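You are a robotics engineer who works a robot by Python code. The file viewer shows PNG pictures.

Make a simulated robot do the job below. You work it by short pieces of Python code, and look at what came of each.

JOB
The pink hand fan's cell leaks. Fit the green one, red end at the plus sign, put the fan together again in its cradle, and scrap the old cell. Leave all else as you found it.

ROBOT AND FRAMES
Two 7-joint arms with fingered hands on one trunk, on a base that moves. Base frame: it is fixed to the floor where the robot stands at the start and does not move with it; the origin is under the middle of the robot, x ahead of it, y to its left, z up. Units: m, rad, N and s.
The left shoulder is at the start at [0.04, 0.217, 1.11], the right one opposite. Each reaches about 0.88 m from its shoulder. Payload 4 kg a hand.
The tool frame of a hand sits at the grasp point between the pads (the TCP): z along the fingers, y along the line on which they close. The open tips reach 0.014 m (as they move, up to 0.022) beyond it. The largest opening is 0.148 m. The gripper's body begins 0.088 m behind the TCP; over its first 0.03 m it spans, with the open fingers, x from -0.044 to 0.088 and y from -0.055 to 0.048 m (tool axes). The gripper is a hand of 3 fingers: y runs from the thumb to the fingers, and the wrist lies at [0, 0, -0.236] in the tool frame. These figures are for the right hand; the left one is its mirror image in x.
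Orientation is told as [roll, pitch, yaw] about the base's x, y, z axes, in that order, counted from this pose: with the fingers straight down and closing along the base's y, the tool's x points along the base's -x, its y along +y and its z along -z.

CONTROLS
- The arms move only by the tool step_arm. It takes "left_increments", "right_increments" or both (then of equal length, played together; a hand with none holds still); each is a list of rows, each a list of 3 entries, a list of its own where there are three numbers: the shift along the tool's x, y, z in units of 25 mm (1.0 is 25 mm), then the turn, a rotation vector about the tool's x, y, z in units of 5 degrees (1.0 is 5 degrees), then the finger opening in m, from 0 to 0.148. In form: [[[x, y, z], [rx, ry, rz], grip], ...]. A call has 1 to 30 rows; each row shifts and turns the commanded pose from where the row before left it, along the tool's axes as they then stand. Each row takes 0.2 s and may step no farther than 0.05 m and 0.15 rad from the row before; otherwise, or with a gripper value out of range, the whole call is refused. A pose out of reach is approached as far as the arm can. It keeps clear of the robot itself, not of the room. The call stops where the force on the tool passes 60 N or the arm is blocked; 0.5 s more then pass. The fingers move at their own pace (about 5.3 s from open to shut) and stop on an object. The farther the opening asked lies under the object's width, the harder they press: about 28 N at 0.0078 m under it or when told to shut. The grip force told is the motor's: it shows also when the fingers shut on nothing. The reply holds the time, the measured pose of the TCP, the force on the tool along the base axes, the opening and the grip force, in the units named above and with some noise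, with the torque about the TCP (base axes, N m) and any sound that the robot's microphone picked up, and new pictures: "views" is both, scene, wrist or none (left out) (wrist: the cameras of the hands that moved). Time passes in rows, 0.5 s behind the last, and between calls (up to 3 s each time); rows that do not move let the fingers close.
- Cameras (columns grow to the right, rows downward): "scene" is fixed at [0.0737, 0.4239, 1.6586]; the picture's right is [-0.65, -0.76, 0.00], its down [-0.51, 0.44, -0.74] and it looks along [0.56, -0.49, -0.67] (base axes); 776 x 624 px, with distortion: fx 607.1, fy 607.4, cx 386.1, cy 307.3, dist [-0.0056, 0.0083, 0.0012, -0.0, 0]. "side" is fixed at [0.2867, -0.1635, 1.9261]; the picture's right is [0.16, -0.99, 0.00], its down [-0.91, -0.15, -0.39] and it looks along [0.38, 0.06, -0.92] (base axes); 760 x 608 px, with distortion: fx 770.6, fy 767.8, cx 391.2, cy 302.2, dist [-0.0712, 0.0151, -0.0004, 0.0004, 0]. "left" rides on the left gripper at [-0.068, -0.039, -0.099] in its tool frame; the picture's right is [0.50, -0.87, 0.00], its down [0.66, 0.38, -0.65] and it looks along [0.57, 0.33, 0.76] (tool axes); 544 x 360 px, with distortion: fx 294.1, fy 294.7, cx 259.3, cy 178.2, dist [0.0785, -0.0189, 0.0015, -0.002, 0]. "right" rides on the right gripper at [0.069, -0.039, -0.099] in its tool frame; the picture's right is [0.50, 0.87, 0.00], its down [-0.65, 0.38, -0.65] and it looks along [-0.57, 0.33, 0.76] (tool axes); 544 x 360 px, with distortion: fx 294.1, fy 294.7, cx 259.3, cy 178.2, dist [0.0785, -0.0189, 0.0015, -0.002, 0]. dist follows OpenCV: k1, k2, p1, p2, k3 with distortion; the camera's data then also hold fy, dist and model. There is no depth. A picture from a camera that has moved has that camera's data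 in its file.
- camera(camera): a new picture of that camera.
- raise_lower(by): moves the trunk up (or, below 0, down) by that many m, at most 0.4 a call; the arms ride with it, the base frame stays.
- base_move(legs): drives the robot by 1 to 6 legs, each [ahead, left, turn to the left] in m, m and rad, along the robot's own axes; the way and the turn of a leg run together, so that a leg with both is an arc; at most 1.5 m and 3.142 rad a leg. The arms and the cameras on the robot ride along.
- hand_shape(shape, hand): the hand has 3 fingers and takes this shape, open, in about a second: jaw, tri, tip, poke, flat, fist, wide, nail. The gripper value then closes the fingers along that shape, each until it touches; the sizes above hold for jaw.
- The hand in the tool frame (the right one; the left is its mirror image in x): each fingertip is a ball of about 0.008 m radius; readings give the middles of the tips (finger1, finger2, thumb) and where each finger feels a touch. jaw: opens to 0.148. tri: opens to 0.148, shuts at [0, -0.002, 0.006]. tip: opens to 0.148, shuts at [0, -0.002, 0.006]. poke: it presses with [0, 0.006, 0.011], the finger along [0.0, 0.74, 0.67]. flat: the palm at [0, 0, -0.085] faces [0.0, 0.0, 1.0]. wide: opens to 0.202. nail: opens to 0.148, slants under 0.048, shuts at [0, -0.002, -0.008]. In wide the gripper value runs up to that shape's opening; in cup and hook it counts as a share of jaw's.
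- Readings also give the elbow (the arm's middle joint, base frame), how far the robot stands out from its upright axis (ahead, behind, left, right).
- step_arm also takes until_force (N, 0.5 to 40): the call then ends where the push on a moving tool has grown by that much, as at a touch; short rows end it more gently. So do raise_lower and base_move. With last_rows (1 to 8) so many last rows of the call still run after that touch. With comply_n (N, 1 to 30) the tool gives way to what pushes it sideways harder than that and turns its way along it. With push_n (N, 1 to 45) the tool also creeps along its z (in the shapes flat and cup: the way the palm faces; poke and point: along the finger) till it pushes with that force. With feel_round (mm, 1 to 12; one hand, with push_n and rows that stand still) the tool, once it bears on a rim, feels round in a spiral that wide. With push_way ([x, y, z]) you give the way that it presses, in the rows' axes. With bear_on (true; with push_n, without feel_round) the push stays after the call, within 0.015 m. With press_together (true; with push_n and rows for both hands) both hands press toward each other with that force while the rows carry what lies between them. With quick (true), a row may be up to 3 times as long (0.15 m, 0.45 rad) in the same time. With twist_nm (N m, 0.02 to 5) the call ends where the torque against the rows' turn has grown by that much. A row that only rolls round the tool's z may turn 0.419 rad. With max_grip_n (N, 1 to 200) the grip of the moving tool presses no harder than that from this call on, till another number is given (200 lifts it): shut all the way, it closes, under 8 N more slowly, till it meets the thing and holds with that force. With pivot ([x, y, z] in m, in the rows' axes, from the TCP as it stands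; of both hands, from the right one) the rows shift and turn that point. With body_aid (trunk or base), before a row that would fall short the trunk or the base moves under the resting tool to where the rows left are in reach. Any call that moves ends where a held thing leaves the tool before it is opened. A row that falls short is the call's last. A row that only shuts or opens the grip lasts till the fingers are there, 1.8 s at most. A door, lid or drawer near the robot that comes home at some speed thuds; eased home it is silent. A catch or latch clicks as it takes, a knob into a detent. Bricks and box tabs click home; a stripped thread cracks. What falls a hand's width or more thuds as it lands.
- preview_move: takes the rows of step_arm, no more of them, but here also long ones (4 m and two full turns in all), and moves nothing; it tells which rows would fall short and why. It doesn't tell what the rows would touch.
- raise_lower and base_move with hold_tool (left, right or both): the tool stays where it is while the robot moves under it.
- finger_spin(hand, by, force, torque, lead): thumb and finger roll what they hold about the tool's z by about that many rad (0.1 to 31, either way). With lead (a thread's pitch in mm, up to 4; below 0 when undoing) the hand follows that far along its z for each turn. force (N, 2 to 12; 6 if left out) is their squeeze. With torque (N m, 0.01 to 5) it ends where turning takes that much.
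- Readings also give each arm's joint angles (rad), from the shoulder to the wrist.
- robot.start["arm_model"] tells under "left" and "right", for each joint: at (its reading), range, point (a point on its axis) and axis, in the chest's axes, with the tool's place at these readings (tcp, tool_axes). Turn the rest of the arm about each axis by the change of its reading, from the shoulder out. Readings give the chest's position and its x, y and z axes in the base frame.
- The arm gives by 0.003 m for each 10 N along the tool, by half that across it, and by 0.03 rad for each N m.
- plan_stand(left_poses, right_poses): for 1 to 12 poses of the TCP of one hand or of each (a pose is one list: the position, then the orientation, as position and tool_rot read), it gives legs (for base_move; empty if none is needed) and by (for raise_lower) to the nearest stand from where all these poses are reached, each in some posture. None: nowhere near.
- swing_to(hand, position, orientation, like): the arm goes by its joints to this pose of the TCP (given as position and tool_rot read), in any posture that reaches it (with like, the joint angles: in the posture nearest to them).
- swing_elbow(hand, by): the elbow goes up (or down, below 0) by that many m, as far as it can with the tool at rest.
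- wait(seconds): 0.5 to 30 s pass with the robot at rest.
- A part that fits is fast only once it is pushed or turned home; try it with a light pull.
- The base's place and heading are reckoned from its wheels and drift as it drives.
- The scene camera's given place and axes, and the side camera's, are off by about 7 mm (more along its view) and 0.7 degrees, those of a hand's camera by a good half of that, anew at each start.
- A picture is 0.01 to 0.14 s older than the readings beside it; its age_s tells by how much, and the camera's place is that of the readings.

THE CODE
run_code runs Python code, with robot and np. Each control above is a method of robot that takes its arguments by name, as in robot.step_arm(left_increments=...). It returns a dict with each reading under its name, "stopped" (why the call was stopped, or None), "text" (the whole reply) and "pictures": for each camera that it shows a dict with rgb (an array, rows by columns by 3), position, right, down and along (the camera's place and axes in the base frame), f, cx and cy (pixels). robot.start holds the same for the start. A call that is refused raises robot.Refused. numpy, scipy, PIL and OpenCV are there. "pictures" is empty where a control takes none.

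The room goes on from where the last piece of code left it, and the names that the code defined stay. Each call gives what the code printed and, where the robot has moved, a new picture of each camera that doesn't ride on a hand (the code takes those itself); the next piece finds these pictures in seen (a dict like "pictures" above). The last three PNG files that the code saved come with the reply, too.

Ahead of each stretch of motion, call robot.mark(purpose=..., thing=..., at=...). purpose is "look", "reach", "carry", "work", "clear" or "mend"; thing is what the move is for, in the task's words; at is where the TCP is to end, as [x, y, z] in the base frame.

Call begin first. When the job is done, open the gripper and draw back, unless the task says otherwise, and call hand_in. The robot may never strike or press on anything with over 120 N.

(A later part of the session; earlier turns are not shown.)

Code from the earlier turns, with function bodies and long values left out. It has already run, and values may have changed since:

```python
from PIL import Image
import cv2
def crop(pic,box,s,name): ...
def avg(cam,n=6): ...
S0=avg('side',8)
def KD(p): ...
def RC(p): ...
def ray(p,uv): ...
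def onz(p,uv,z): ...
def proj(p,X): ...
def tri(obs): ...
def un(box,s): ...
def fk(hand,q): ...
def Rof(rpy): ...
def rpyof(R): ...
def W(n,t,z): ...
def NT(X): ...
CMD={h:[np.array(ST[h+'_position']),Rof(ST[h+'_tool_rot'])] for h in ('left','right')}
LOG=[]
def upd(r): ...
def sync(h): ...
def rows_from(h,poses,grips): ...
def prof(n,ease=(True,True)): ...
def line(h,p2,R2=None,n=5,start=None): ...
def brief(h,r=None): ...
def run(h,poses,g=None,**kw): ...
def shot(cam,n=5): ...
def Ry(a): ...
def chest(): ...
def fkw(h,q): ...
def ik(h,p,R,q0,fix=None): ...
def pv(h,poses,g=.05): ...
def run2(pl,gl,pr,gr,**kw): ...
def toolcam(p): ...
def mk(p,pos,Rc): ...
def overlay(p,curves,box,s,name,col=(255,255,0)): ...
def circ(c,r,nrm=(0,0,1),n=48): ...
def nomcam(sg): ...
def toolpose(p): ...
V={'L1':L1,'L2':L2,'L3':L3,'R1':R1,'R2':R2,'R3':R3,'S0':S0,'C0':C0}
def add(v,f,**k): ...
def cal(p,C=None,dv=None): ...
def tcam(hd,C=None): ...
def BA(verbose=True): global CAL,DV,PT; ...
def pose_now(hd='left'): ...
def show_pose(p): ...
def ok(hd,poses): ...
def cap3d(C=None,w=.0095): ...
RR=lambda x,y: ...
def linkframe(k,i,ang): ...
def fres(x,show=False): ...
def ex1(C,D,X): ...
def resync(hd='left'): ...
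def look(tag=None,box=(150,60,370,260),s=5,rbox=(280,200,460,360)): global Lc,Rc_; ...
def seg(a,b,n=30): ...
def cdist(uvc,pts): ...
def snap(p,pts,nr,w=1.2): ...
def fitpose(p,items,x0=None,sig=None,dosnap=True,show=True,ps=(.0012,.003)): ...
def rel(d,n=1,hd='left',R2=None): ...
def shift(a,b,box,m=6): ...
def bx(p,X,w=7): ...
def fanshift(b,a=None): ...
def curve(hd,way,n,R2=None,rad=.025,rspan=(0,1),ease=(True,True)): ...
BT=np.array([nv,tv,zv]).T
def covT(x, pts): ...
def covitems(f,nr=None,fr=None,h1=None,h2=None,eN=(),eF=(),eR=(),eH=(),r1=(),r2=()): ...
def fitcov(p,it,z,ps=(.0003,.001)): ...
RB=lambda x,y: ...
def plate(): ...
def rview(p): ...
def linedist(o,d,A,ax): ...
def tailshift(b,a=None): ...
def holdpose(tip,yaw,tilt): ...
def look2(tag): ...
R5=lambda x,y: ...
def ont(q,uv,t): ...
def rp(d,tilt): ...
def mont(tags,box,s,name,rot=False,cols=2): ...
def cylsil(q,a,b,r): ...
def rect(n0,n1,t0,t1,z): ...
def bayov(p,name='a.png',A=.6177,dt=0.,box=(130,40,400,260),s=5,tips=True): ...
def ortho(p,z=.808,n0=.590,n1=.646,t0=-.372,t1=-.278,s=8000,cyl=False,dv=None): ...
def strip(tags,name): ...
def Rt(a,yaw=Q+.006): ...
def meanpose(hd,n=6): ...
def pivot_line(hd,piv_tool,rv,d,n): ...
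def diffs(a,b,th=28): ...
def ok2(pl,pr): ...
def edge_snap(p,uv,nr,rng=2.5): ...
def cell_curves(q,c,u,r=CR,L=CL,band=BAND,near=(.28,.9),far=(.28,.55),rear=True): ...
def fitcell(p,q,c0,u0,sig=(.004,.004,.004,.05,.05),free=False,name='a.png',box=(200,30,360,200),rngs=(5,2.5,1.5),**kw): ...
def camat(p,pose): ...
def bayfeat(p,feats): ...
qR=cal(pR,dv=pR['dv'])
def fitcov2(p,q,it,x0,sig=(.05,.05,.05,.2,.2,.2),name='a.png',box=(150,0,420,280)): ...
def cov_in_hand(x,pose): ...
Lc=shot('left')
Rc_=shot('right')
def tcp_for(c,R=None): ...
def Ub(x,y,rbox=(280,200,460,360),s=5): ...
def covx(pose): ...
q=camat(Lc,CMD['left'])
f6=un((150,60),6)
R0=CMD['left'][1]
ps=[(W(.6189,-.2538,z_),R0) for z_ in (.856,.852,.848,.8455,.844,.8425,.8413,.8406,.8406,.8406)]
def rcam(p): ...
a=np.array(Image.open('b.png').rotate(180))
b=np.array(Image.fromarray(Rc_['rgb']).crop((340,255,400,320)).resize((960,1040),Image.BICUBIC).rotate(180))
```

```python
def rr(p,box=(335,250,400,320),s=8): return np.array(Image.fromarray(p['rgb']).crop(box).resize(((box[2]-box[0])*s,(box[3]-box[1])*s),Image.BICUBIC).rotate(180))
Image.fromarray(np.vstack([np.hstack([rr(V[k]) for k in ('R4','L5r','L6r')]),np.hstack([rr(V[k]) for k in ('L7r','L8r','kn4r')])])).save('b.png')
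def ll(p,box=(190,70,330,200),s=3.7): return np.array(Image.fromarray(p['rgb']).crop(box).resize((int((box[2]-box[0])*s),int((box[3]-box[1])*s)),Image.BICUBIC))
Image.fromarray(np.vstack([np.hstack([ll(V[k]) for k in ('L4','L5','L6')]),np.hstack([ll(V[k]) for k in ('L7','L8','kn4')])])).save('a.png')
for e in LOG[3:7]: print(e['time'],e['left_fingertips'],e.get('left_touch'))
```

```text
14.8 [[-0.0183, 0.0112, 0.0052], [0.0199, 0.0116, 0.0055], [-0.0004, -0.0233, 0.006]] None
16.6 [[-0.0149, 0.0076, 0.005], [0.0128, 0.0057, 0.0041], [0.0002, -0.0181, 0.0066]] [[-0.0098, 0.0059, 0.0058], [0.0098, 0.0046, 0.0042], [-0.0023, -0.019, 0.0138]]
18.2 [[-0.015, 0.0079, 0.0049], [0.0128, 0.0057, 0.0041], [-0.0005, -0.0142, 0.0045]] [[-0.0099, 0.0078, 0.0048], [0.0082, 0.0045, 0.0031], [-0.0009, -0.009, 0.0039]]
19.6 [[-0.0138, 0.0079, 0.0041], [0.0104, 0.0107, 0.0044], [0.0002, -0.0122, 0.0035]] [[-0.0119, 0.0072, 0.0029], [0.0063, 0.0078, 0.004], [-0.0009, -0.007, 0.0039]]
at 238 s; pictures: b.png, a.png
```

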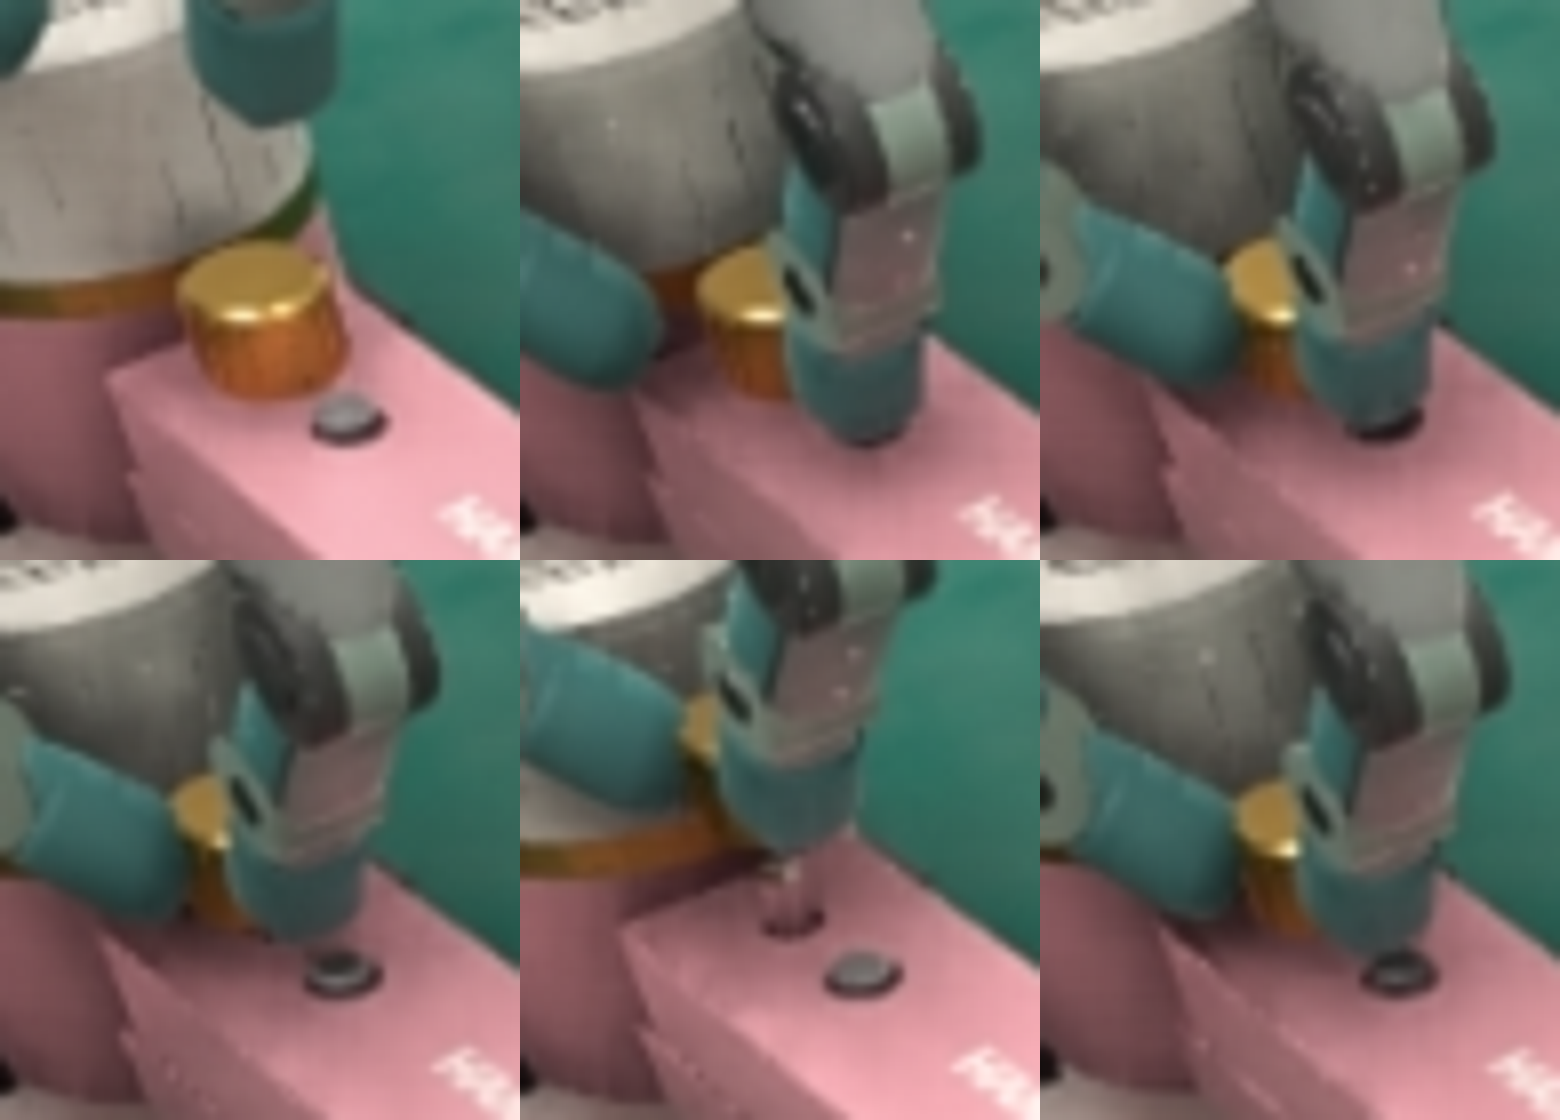

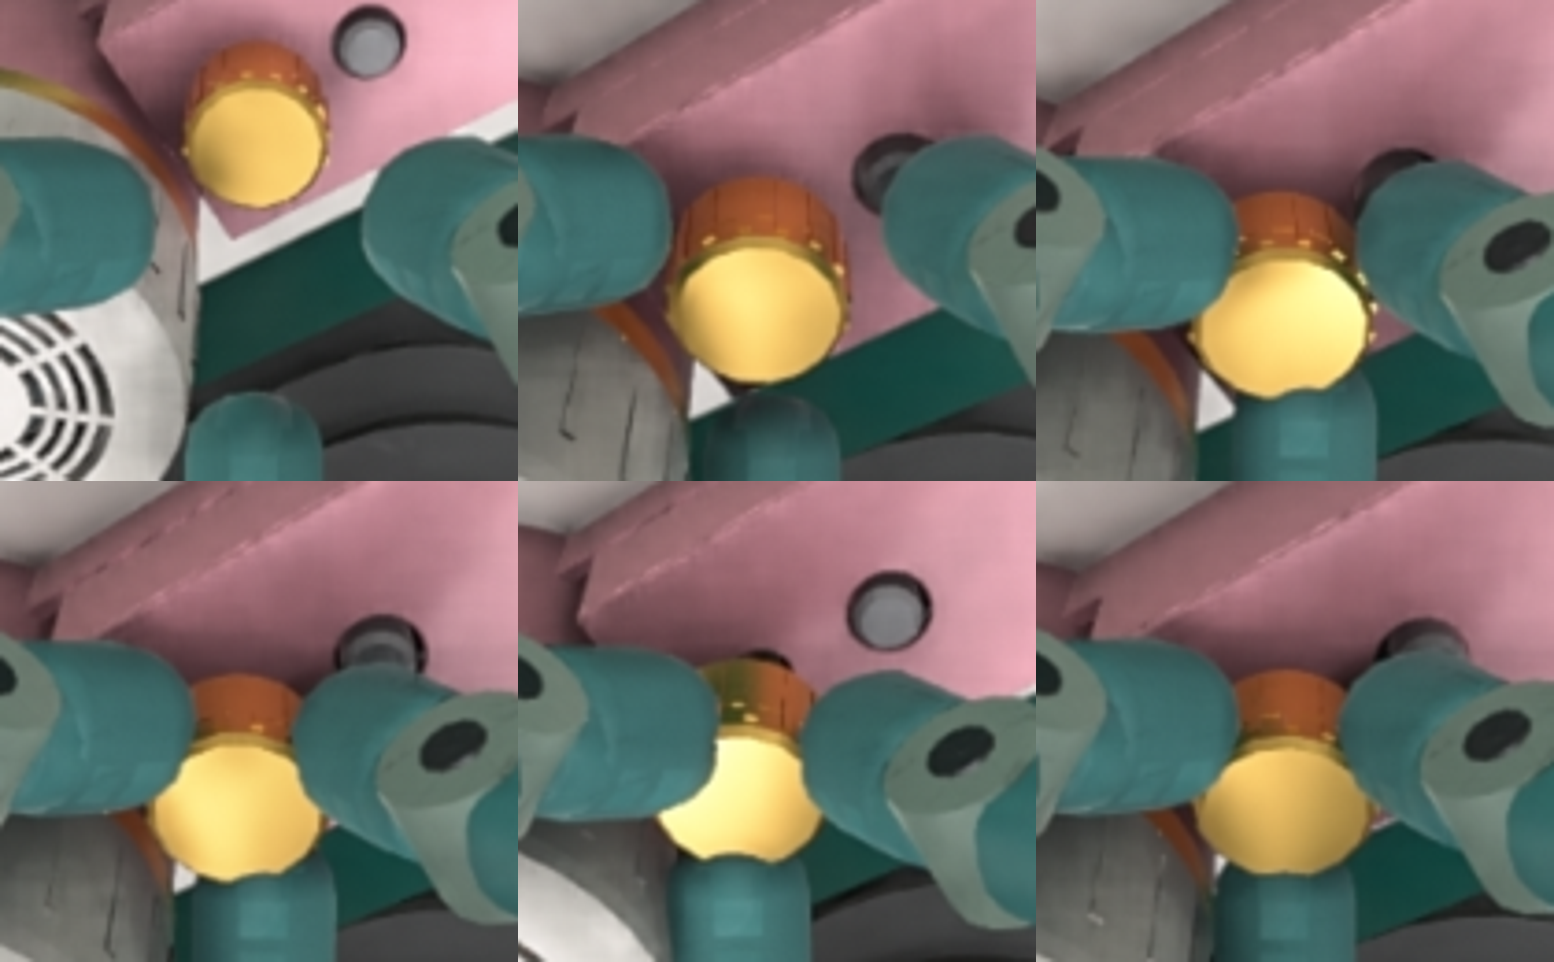

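```python
R0=CMD['left'][1]
robot.mark(purpose='work',thing='knob of the pink hand fan',at=list(W(.6189,-.2538,.848)))
zs=[(.840,.014),(.840,.028),(.843,.028),(.849,.028),(.854,.026),(.855,.022),(.855,.002)]
r=run('left',[(W(.6189,-.2538,z_),R0) for z_,_ in zs],[g for _,g in zs])
look('kn5',box=(150,60,370,280),s=6)
```

```text
left t 241.8 ntz [ 0.6167 -0.254   0.8571] cmd [ 0.6189 -0.2538  0.855 ] rot [0.001, 0.0, -0.191] F [ 0.6 -0.2  0. ] M [0.01 0.01 0.02] w 0.0001 gf 2.7 stop None
    {"left joints allow a turn about the tool's z of": [2.793, -3.84]}
pose [ 0.6163 -0.2539  0.8565] [0.     0.0014 0.0001] cmd [ 0.6189 -0.2538  0.855 ]
tips [[-0.0049, 0.0034, 0.0067], [0.0066, 0.0042, 0.0062], [0.0005, -0.007, 0.0056]]
at 242 s; pictures: scene, side, a.png, b.png
```

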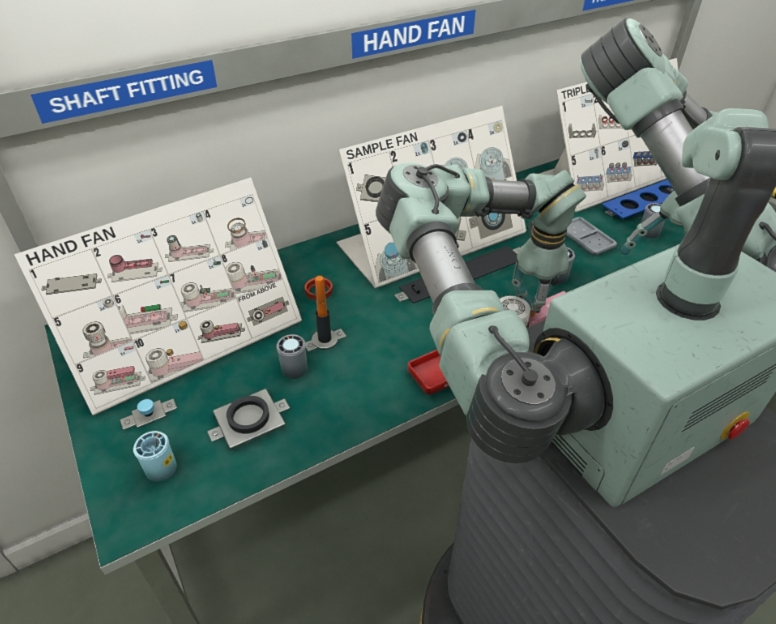

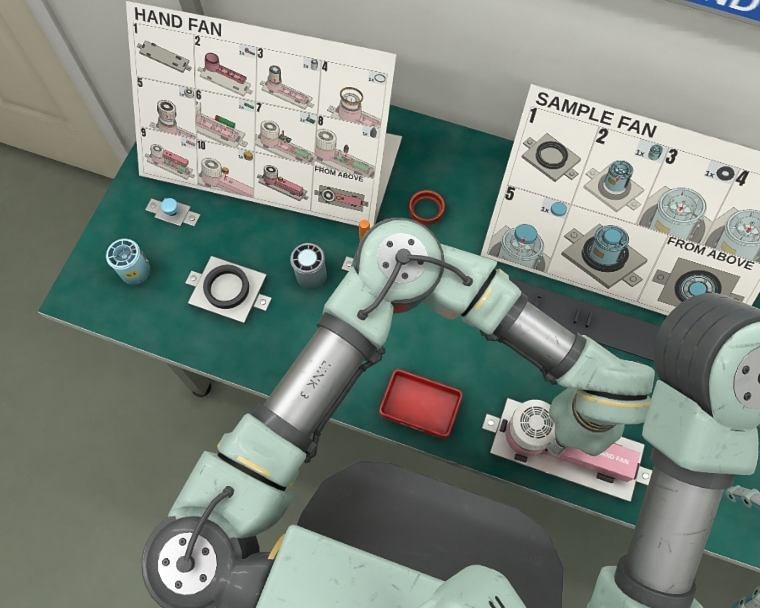

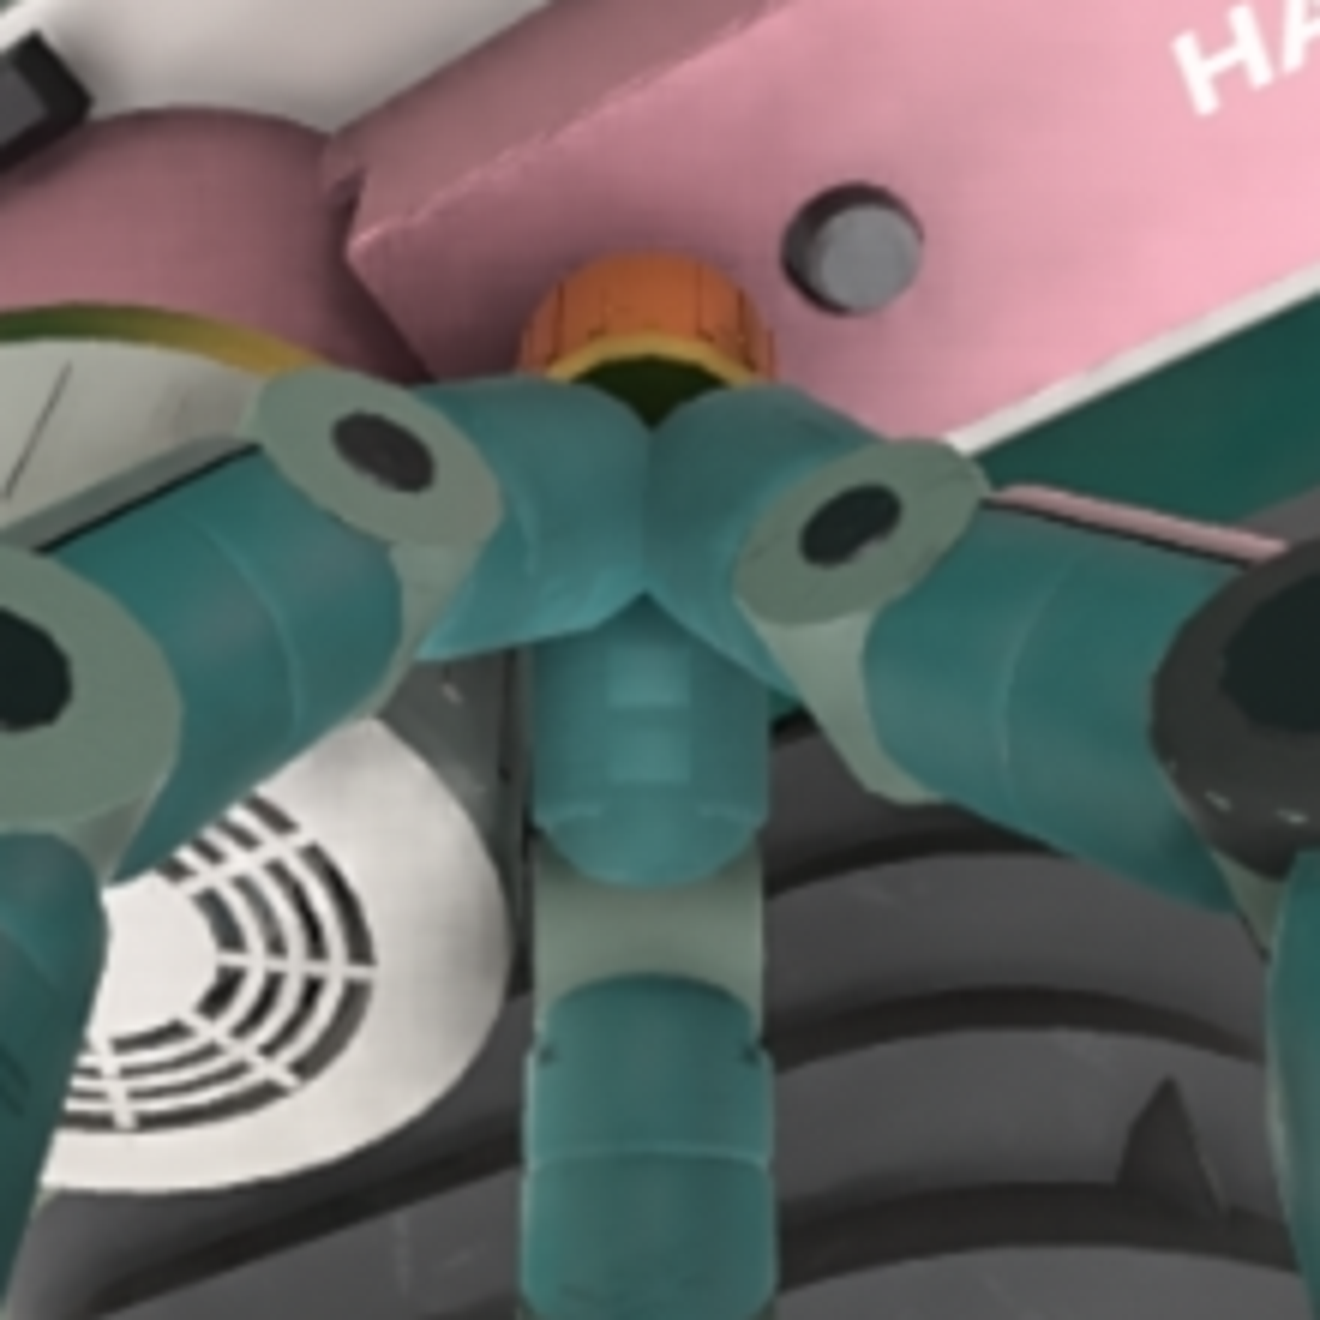

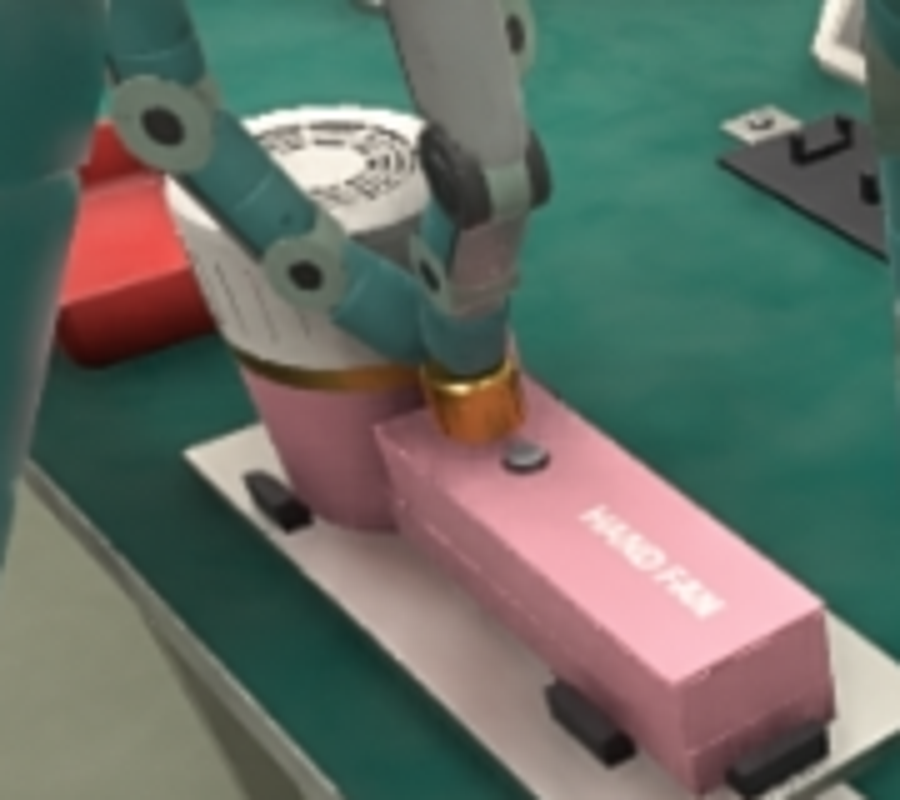

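```python
zs=(.853,.851,.8495,.848,.8465,.845,.8435,.842,.842,.842,.842)
r=run('left',[(W(.6189,-.2537,z_),R0) for z_ in zs],until_force=18)
look('kn6',box=(150,60,370,280),s=6)
```

```text
left t 244.1 ntz [ 0.6193 -0.2552  0.8516] cmd [ 0.6189 -0.2537  0.842 ] rot [-0.002, -0.005, -0.188] F [-0.4 -0.5  1.4] M [ 0.   -0.02  0.01] w 0.0001 gf 7.9 stop stopped in row 9 (left hand): the force on the tool changed by as much as was asked; the commanded pose now lies on the row's line, as far along as the tool got
    {"left joints allow a turn about the tool's z of": [2.793, -3.84], 'heard': 'snap', 'stopped in row 9 (left hand)': "the force on the tool changed by as much as was asked; the commanded pose now lies on the row's line, as far along as the tool got"}
pose [ 0.6193 -0.256   0.8516] [-0.0026 -0.0074  0.0016] cmd [ 0.6189 -0.2537  0.842 ]
tips [[-0.0052, 0.0041, 0.0059], [0.0066, 0.0042, 0.0062], [0.0004, -0.006, 0.0058]]
at 244 s; pictures: scene, side, a.png, b.png
```

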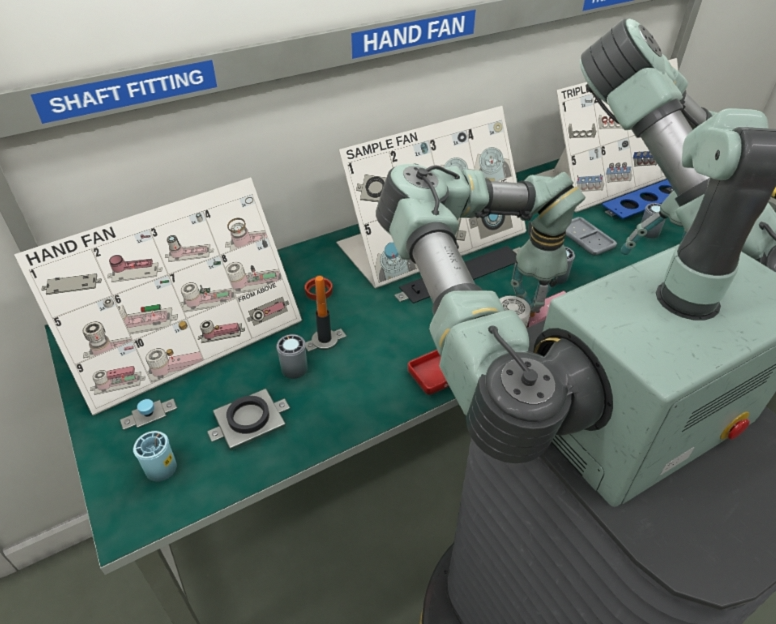

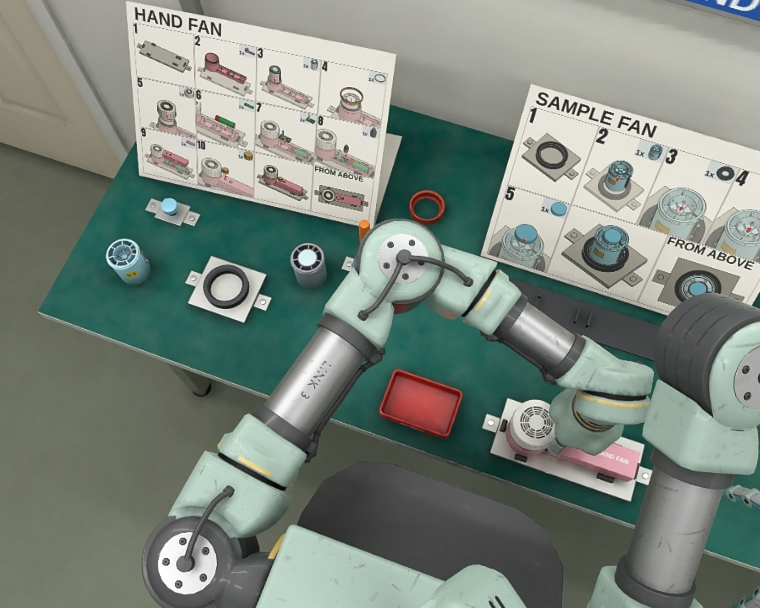

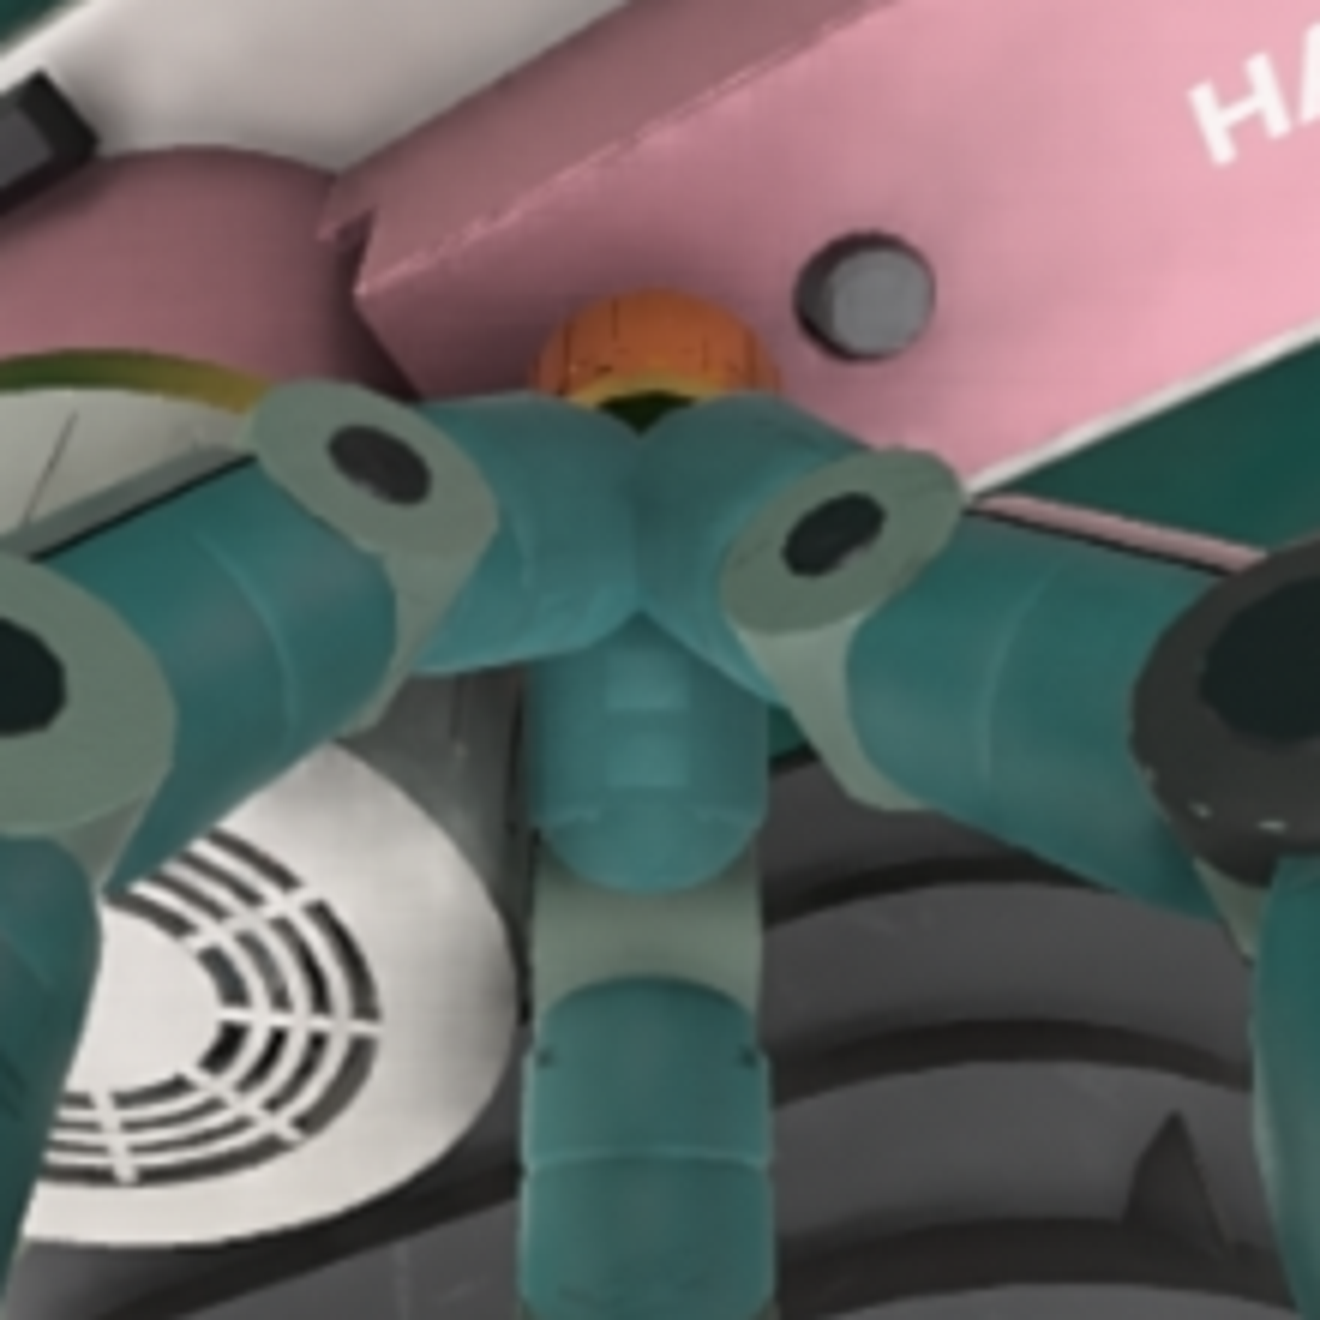

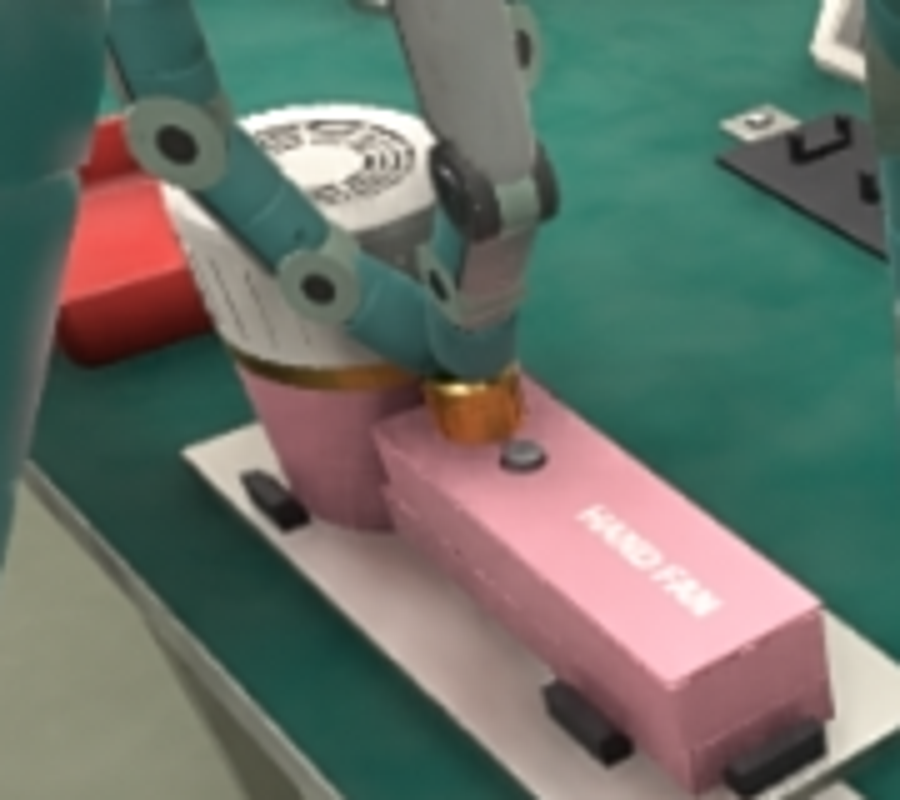

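```python
CMD['left']=[W(.6193,-.2550,.8510),CMD['left'][1]]
crop(V['L21'],(130,40,400,260),4,'a.png')
crop(Lc,(0,0,544,360),2.7,'b.png')
Image.fromarray(np.hstack([ll(V[k],(504,215,544,275),12) for k in ('L8','kn3','kn5')])).save('c.png')
print(NT(onz(cal(V['kn3']),(533.2,239.3),.009)),onz(cal(V['kn3']),(533.2,239.3),.009))
```

```text
[-1.0306 -0.8591  0.009 ] [-1.173  -0.6513  0.009 ]
at 244 s; pictures: a.png, b.png, c.png
```

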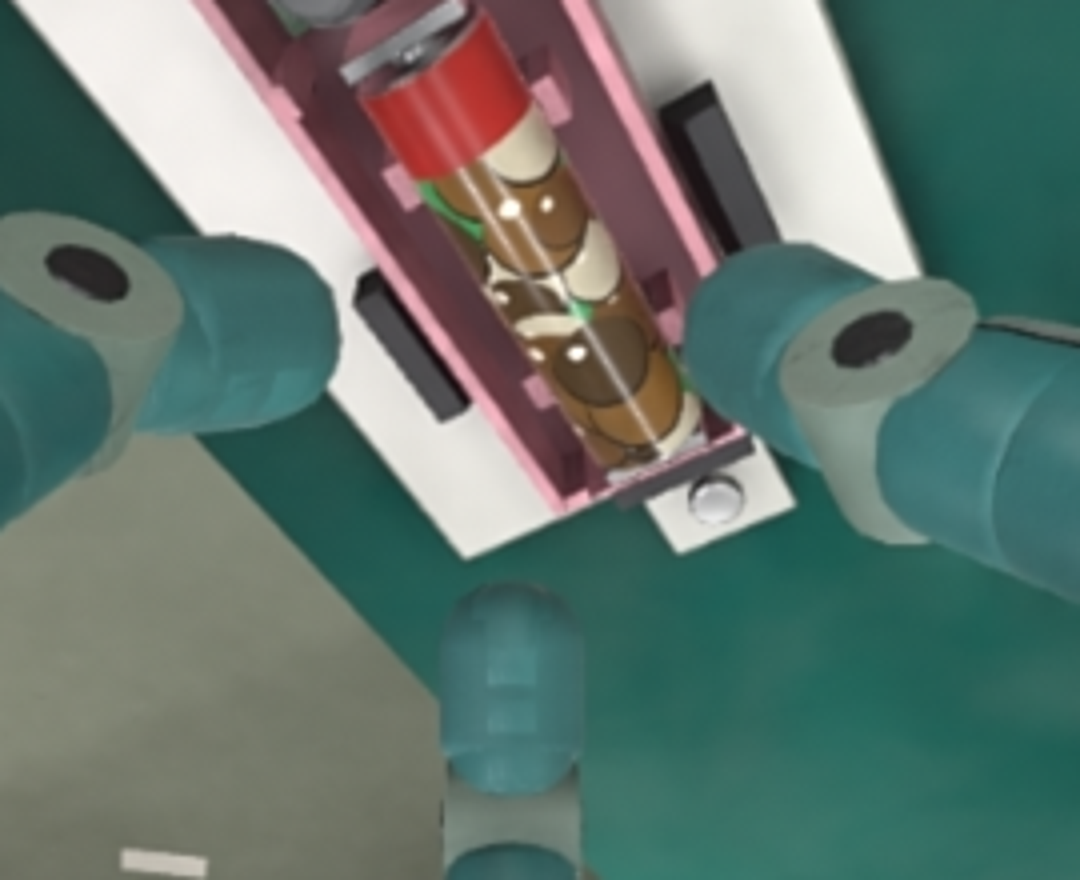

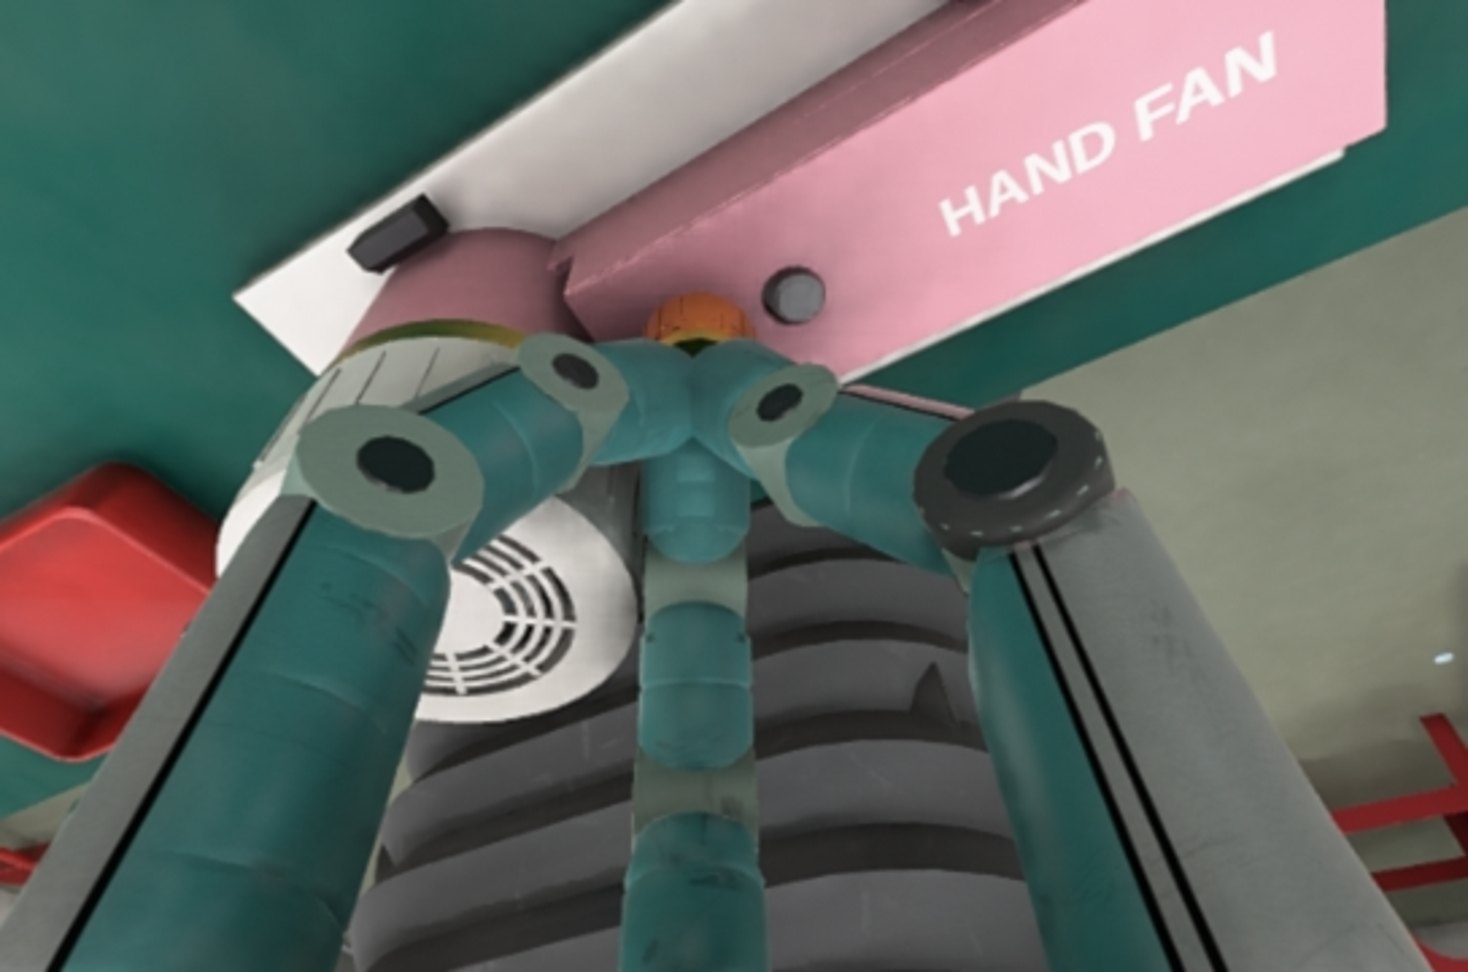

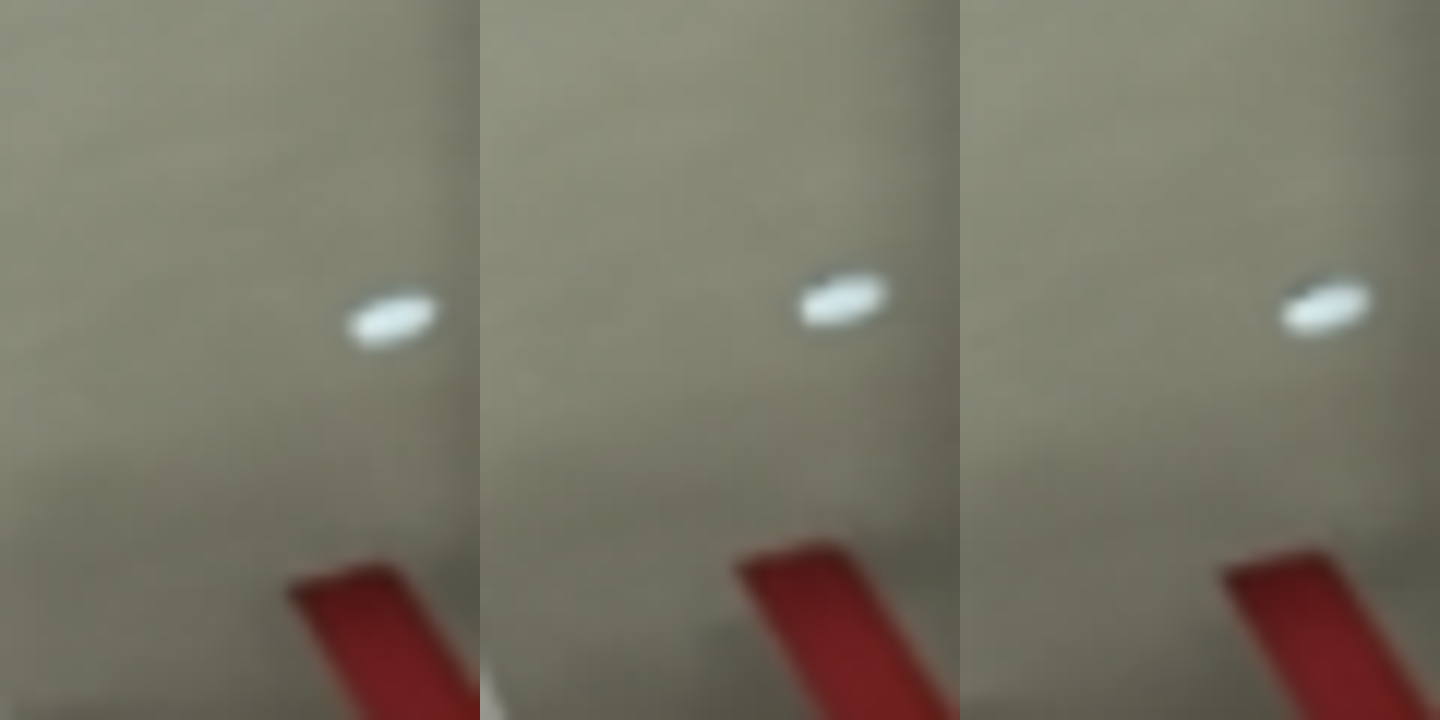

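```python
def ortho(p,nr=(-1.3,1.5),tr=(-1.9,1.5),res=.004,z=0.):
    q=cal(p);ns=np.arange(nr[1],nr[0],-res);ts=np.arange(tr[1],tr[0],-res)
    T_,N_=np.meshgrid(ts,ns);X=np.c_[N_.ravel(),T_.ravel(),np.full(N_.size,z)]@BT.T
    d=(X-q['position']);zc=d@np.array(q['along']);uv=proj(q,X)
    good=(zc>0.05)&(zc/np.linalg.norm(d,axis=1)>.62)
    uv[~good]=-100
    return cv2.remap(np.asarray(p['rgb']).astype(np.uint8),uv[:,0].reshape(N_.shape).astype(np.float32),uv[:,1].reshape(N_.shape).astype(np.float32),cv2.INTER_CUBIC)
S=shot('side');Sc=shot('scene')
L_=[S,Sc,Rc_,V['kn6'],V['kn1'],V['cv1'],V['g8'],V['g6'],V['k1']]
os_=[ortho(p,res=.007) for p in L_]
Image.fromarray(np.vstack([np.hstack(os_[i*3:i*3+3]) for i in range(3)])).save('a.png')
```

```text
at 244 s; pictures: a.png
```

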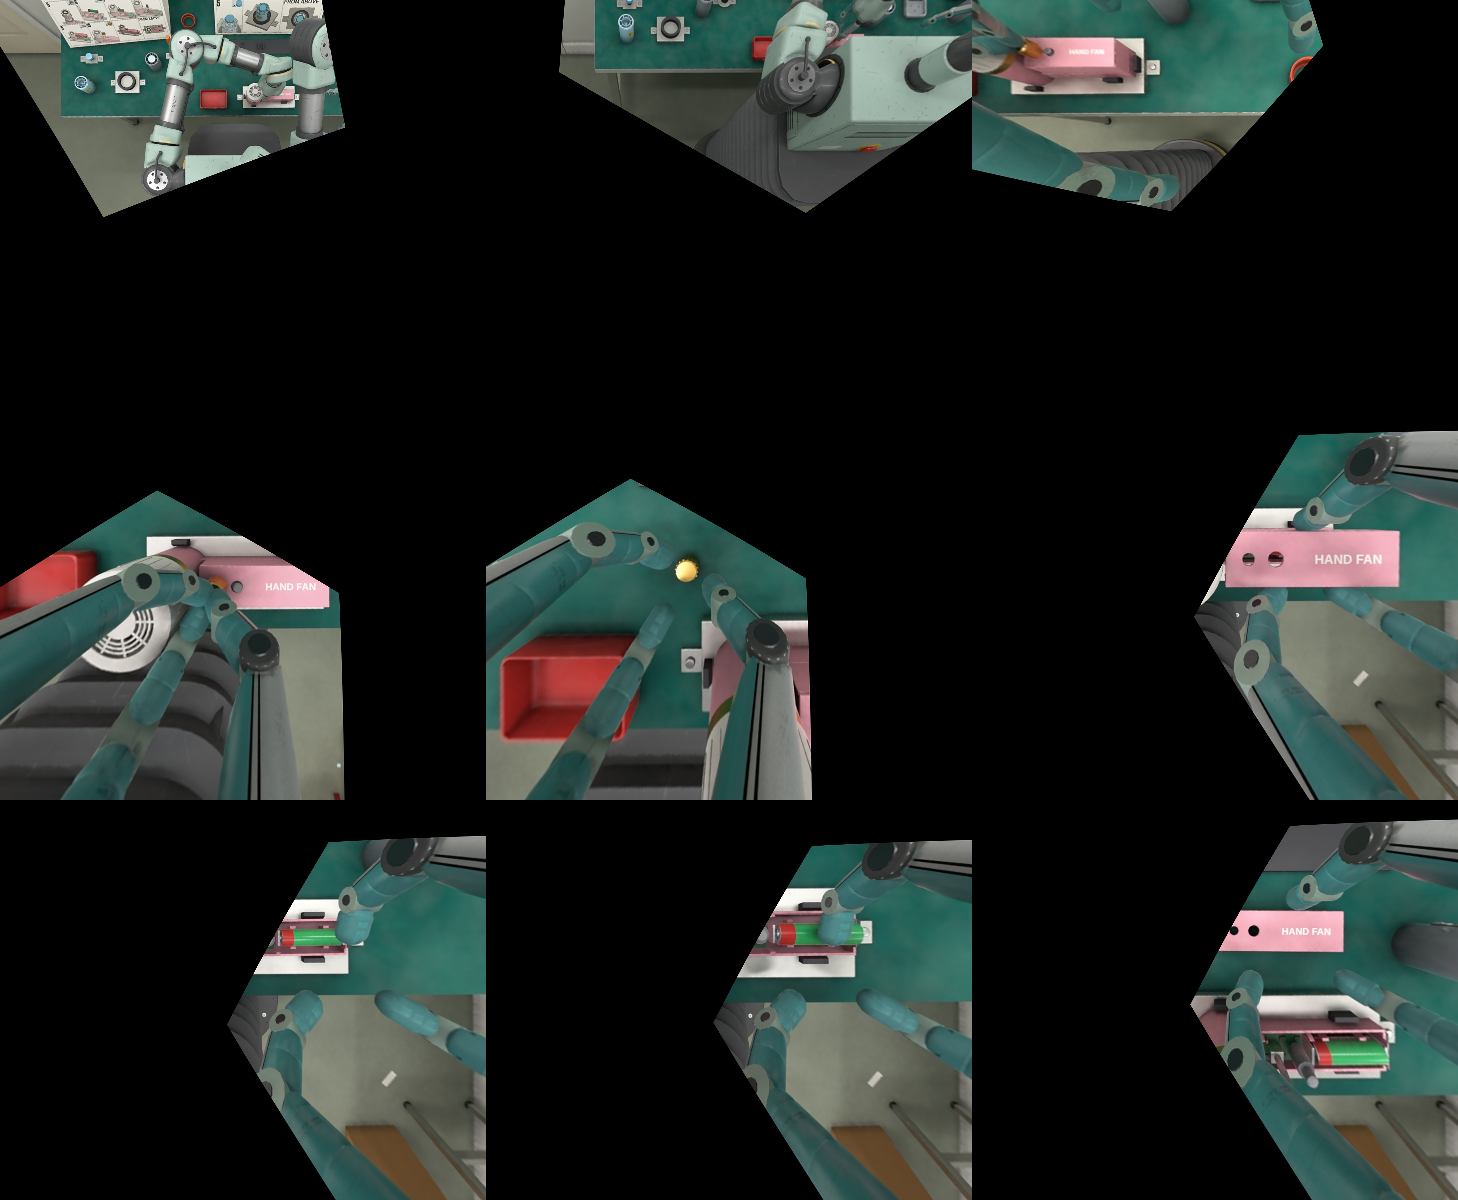

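```python
CMD['right']=meanpose('right',1)
robot.mark(purpose='clear',thing='knob of the pink hand fan',at=list(W(.66,-.18,.96)))
pl=ok('left',curve('left',[W(.6193,-.256,.91),W(.66,-.18,.96)],9,Ry(0),rad=.03))
r=run('left',pl,[.002,.002,.002,.01,.018,.026,.034,.042,.046])
look('done1',box=(0,0,544,360),s=2.5)
S=shot('side')
Image.fromarray(np.vstack([np.array(Image.fromarray(p['rgb']).crop((480,385,660,505)).resize((1080,720),Image.BICUBIC)) for p in (S0,S)])).save('c.png')
Image.fromarray(np.hstack([rr(V[k],(335,250,400,320),12) for k in ('R3','done1r')])).save('b.png')
for tg in (W(.28,-.62,.68),W(.25,-.65,.70)):
    pr=curve('right',[W(.33,-.60,.91),tg],14,Ry(-.4),rad=.08)
    print(robot.preview_move(right_increments=rows_from('right',pr,[.148]*len(pr)))['text'])
```

```text
left t 246.3 ntz [ 0.6591 -0.1789  0.9611] cmd [ 0.66 -0.18  0.96] rot [-0.004, -0.005, -0.188] F [-0.1  0.2  0.1] M [ 0.01 -0.03  0.  ] w 0.0438 gf 0.0 stop None
    {"left joints allow a turn about the tool's z of": [2.443, -4.014]}
pose [ 0.6596 -0.1772  0.9604] [-0.0037 -0.0061 -0.0008] cmd [ 0.66 -0.18  0.96]
tips [[-0.0272, 0.0156, 0.0059], [0.0268, 0.0146, 0.0058], [-0.0006, -0.0308, 0.0068]]
right hand would fall short: row 4, 5, 7 (row 4: joint 4 at its end (1 is at the shoulder); short by 0.011 m and 0.017 rad; another posture of the arm reaches the last pose; with body_aid the robot looks for a place from which the rows are in reach)
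right fingertips at the last pose, as now bent (base frame): [[0.124, -0.587, 0.674], [0.242, -0.666, 0.675], [0.115, -0.729, 0.675]]
right hand would fall short: row 4, 5 (row 4: joint 4 at its end (1 is at the shoulder); short by 0.011 m and 0.017 rad; another posture of the arm reaches the last pose; with body_aid the robot looks for a place from which the rows are in reach)
right fingertips at the last pose, as now bent (base frame): [[0.089, -0.611, 0.694], [0.207, -0.69, 0.695], [0.08, -0.753, 0.694]]
at 246 s; pictures: scene, side, a.png, c.png, b.png
```

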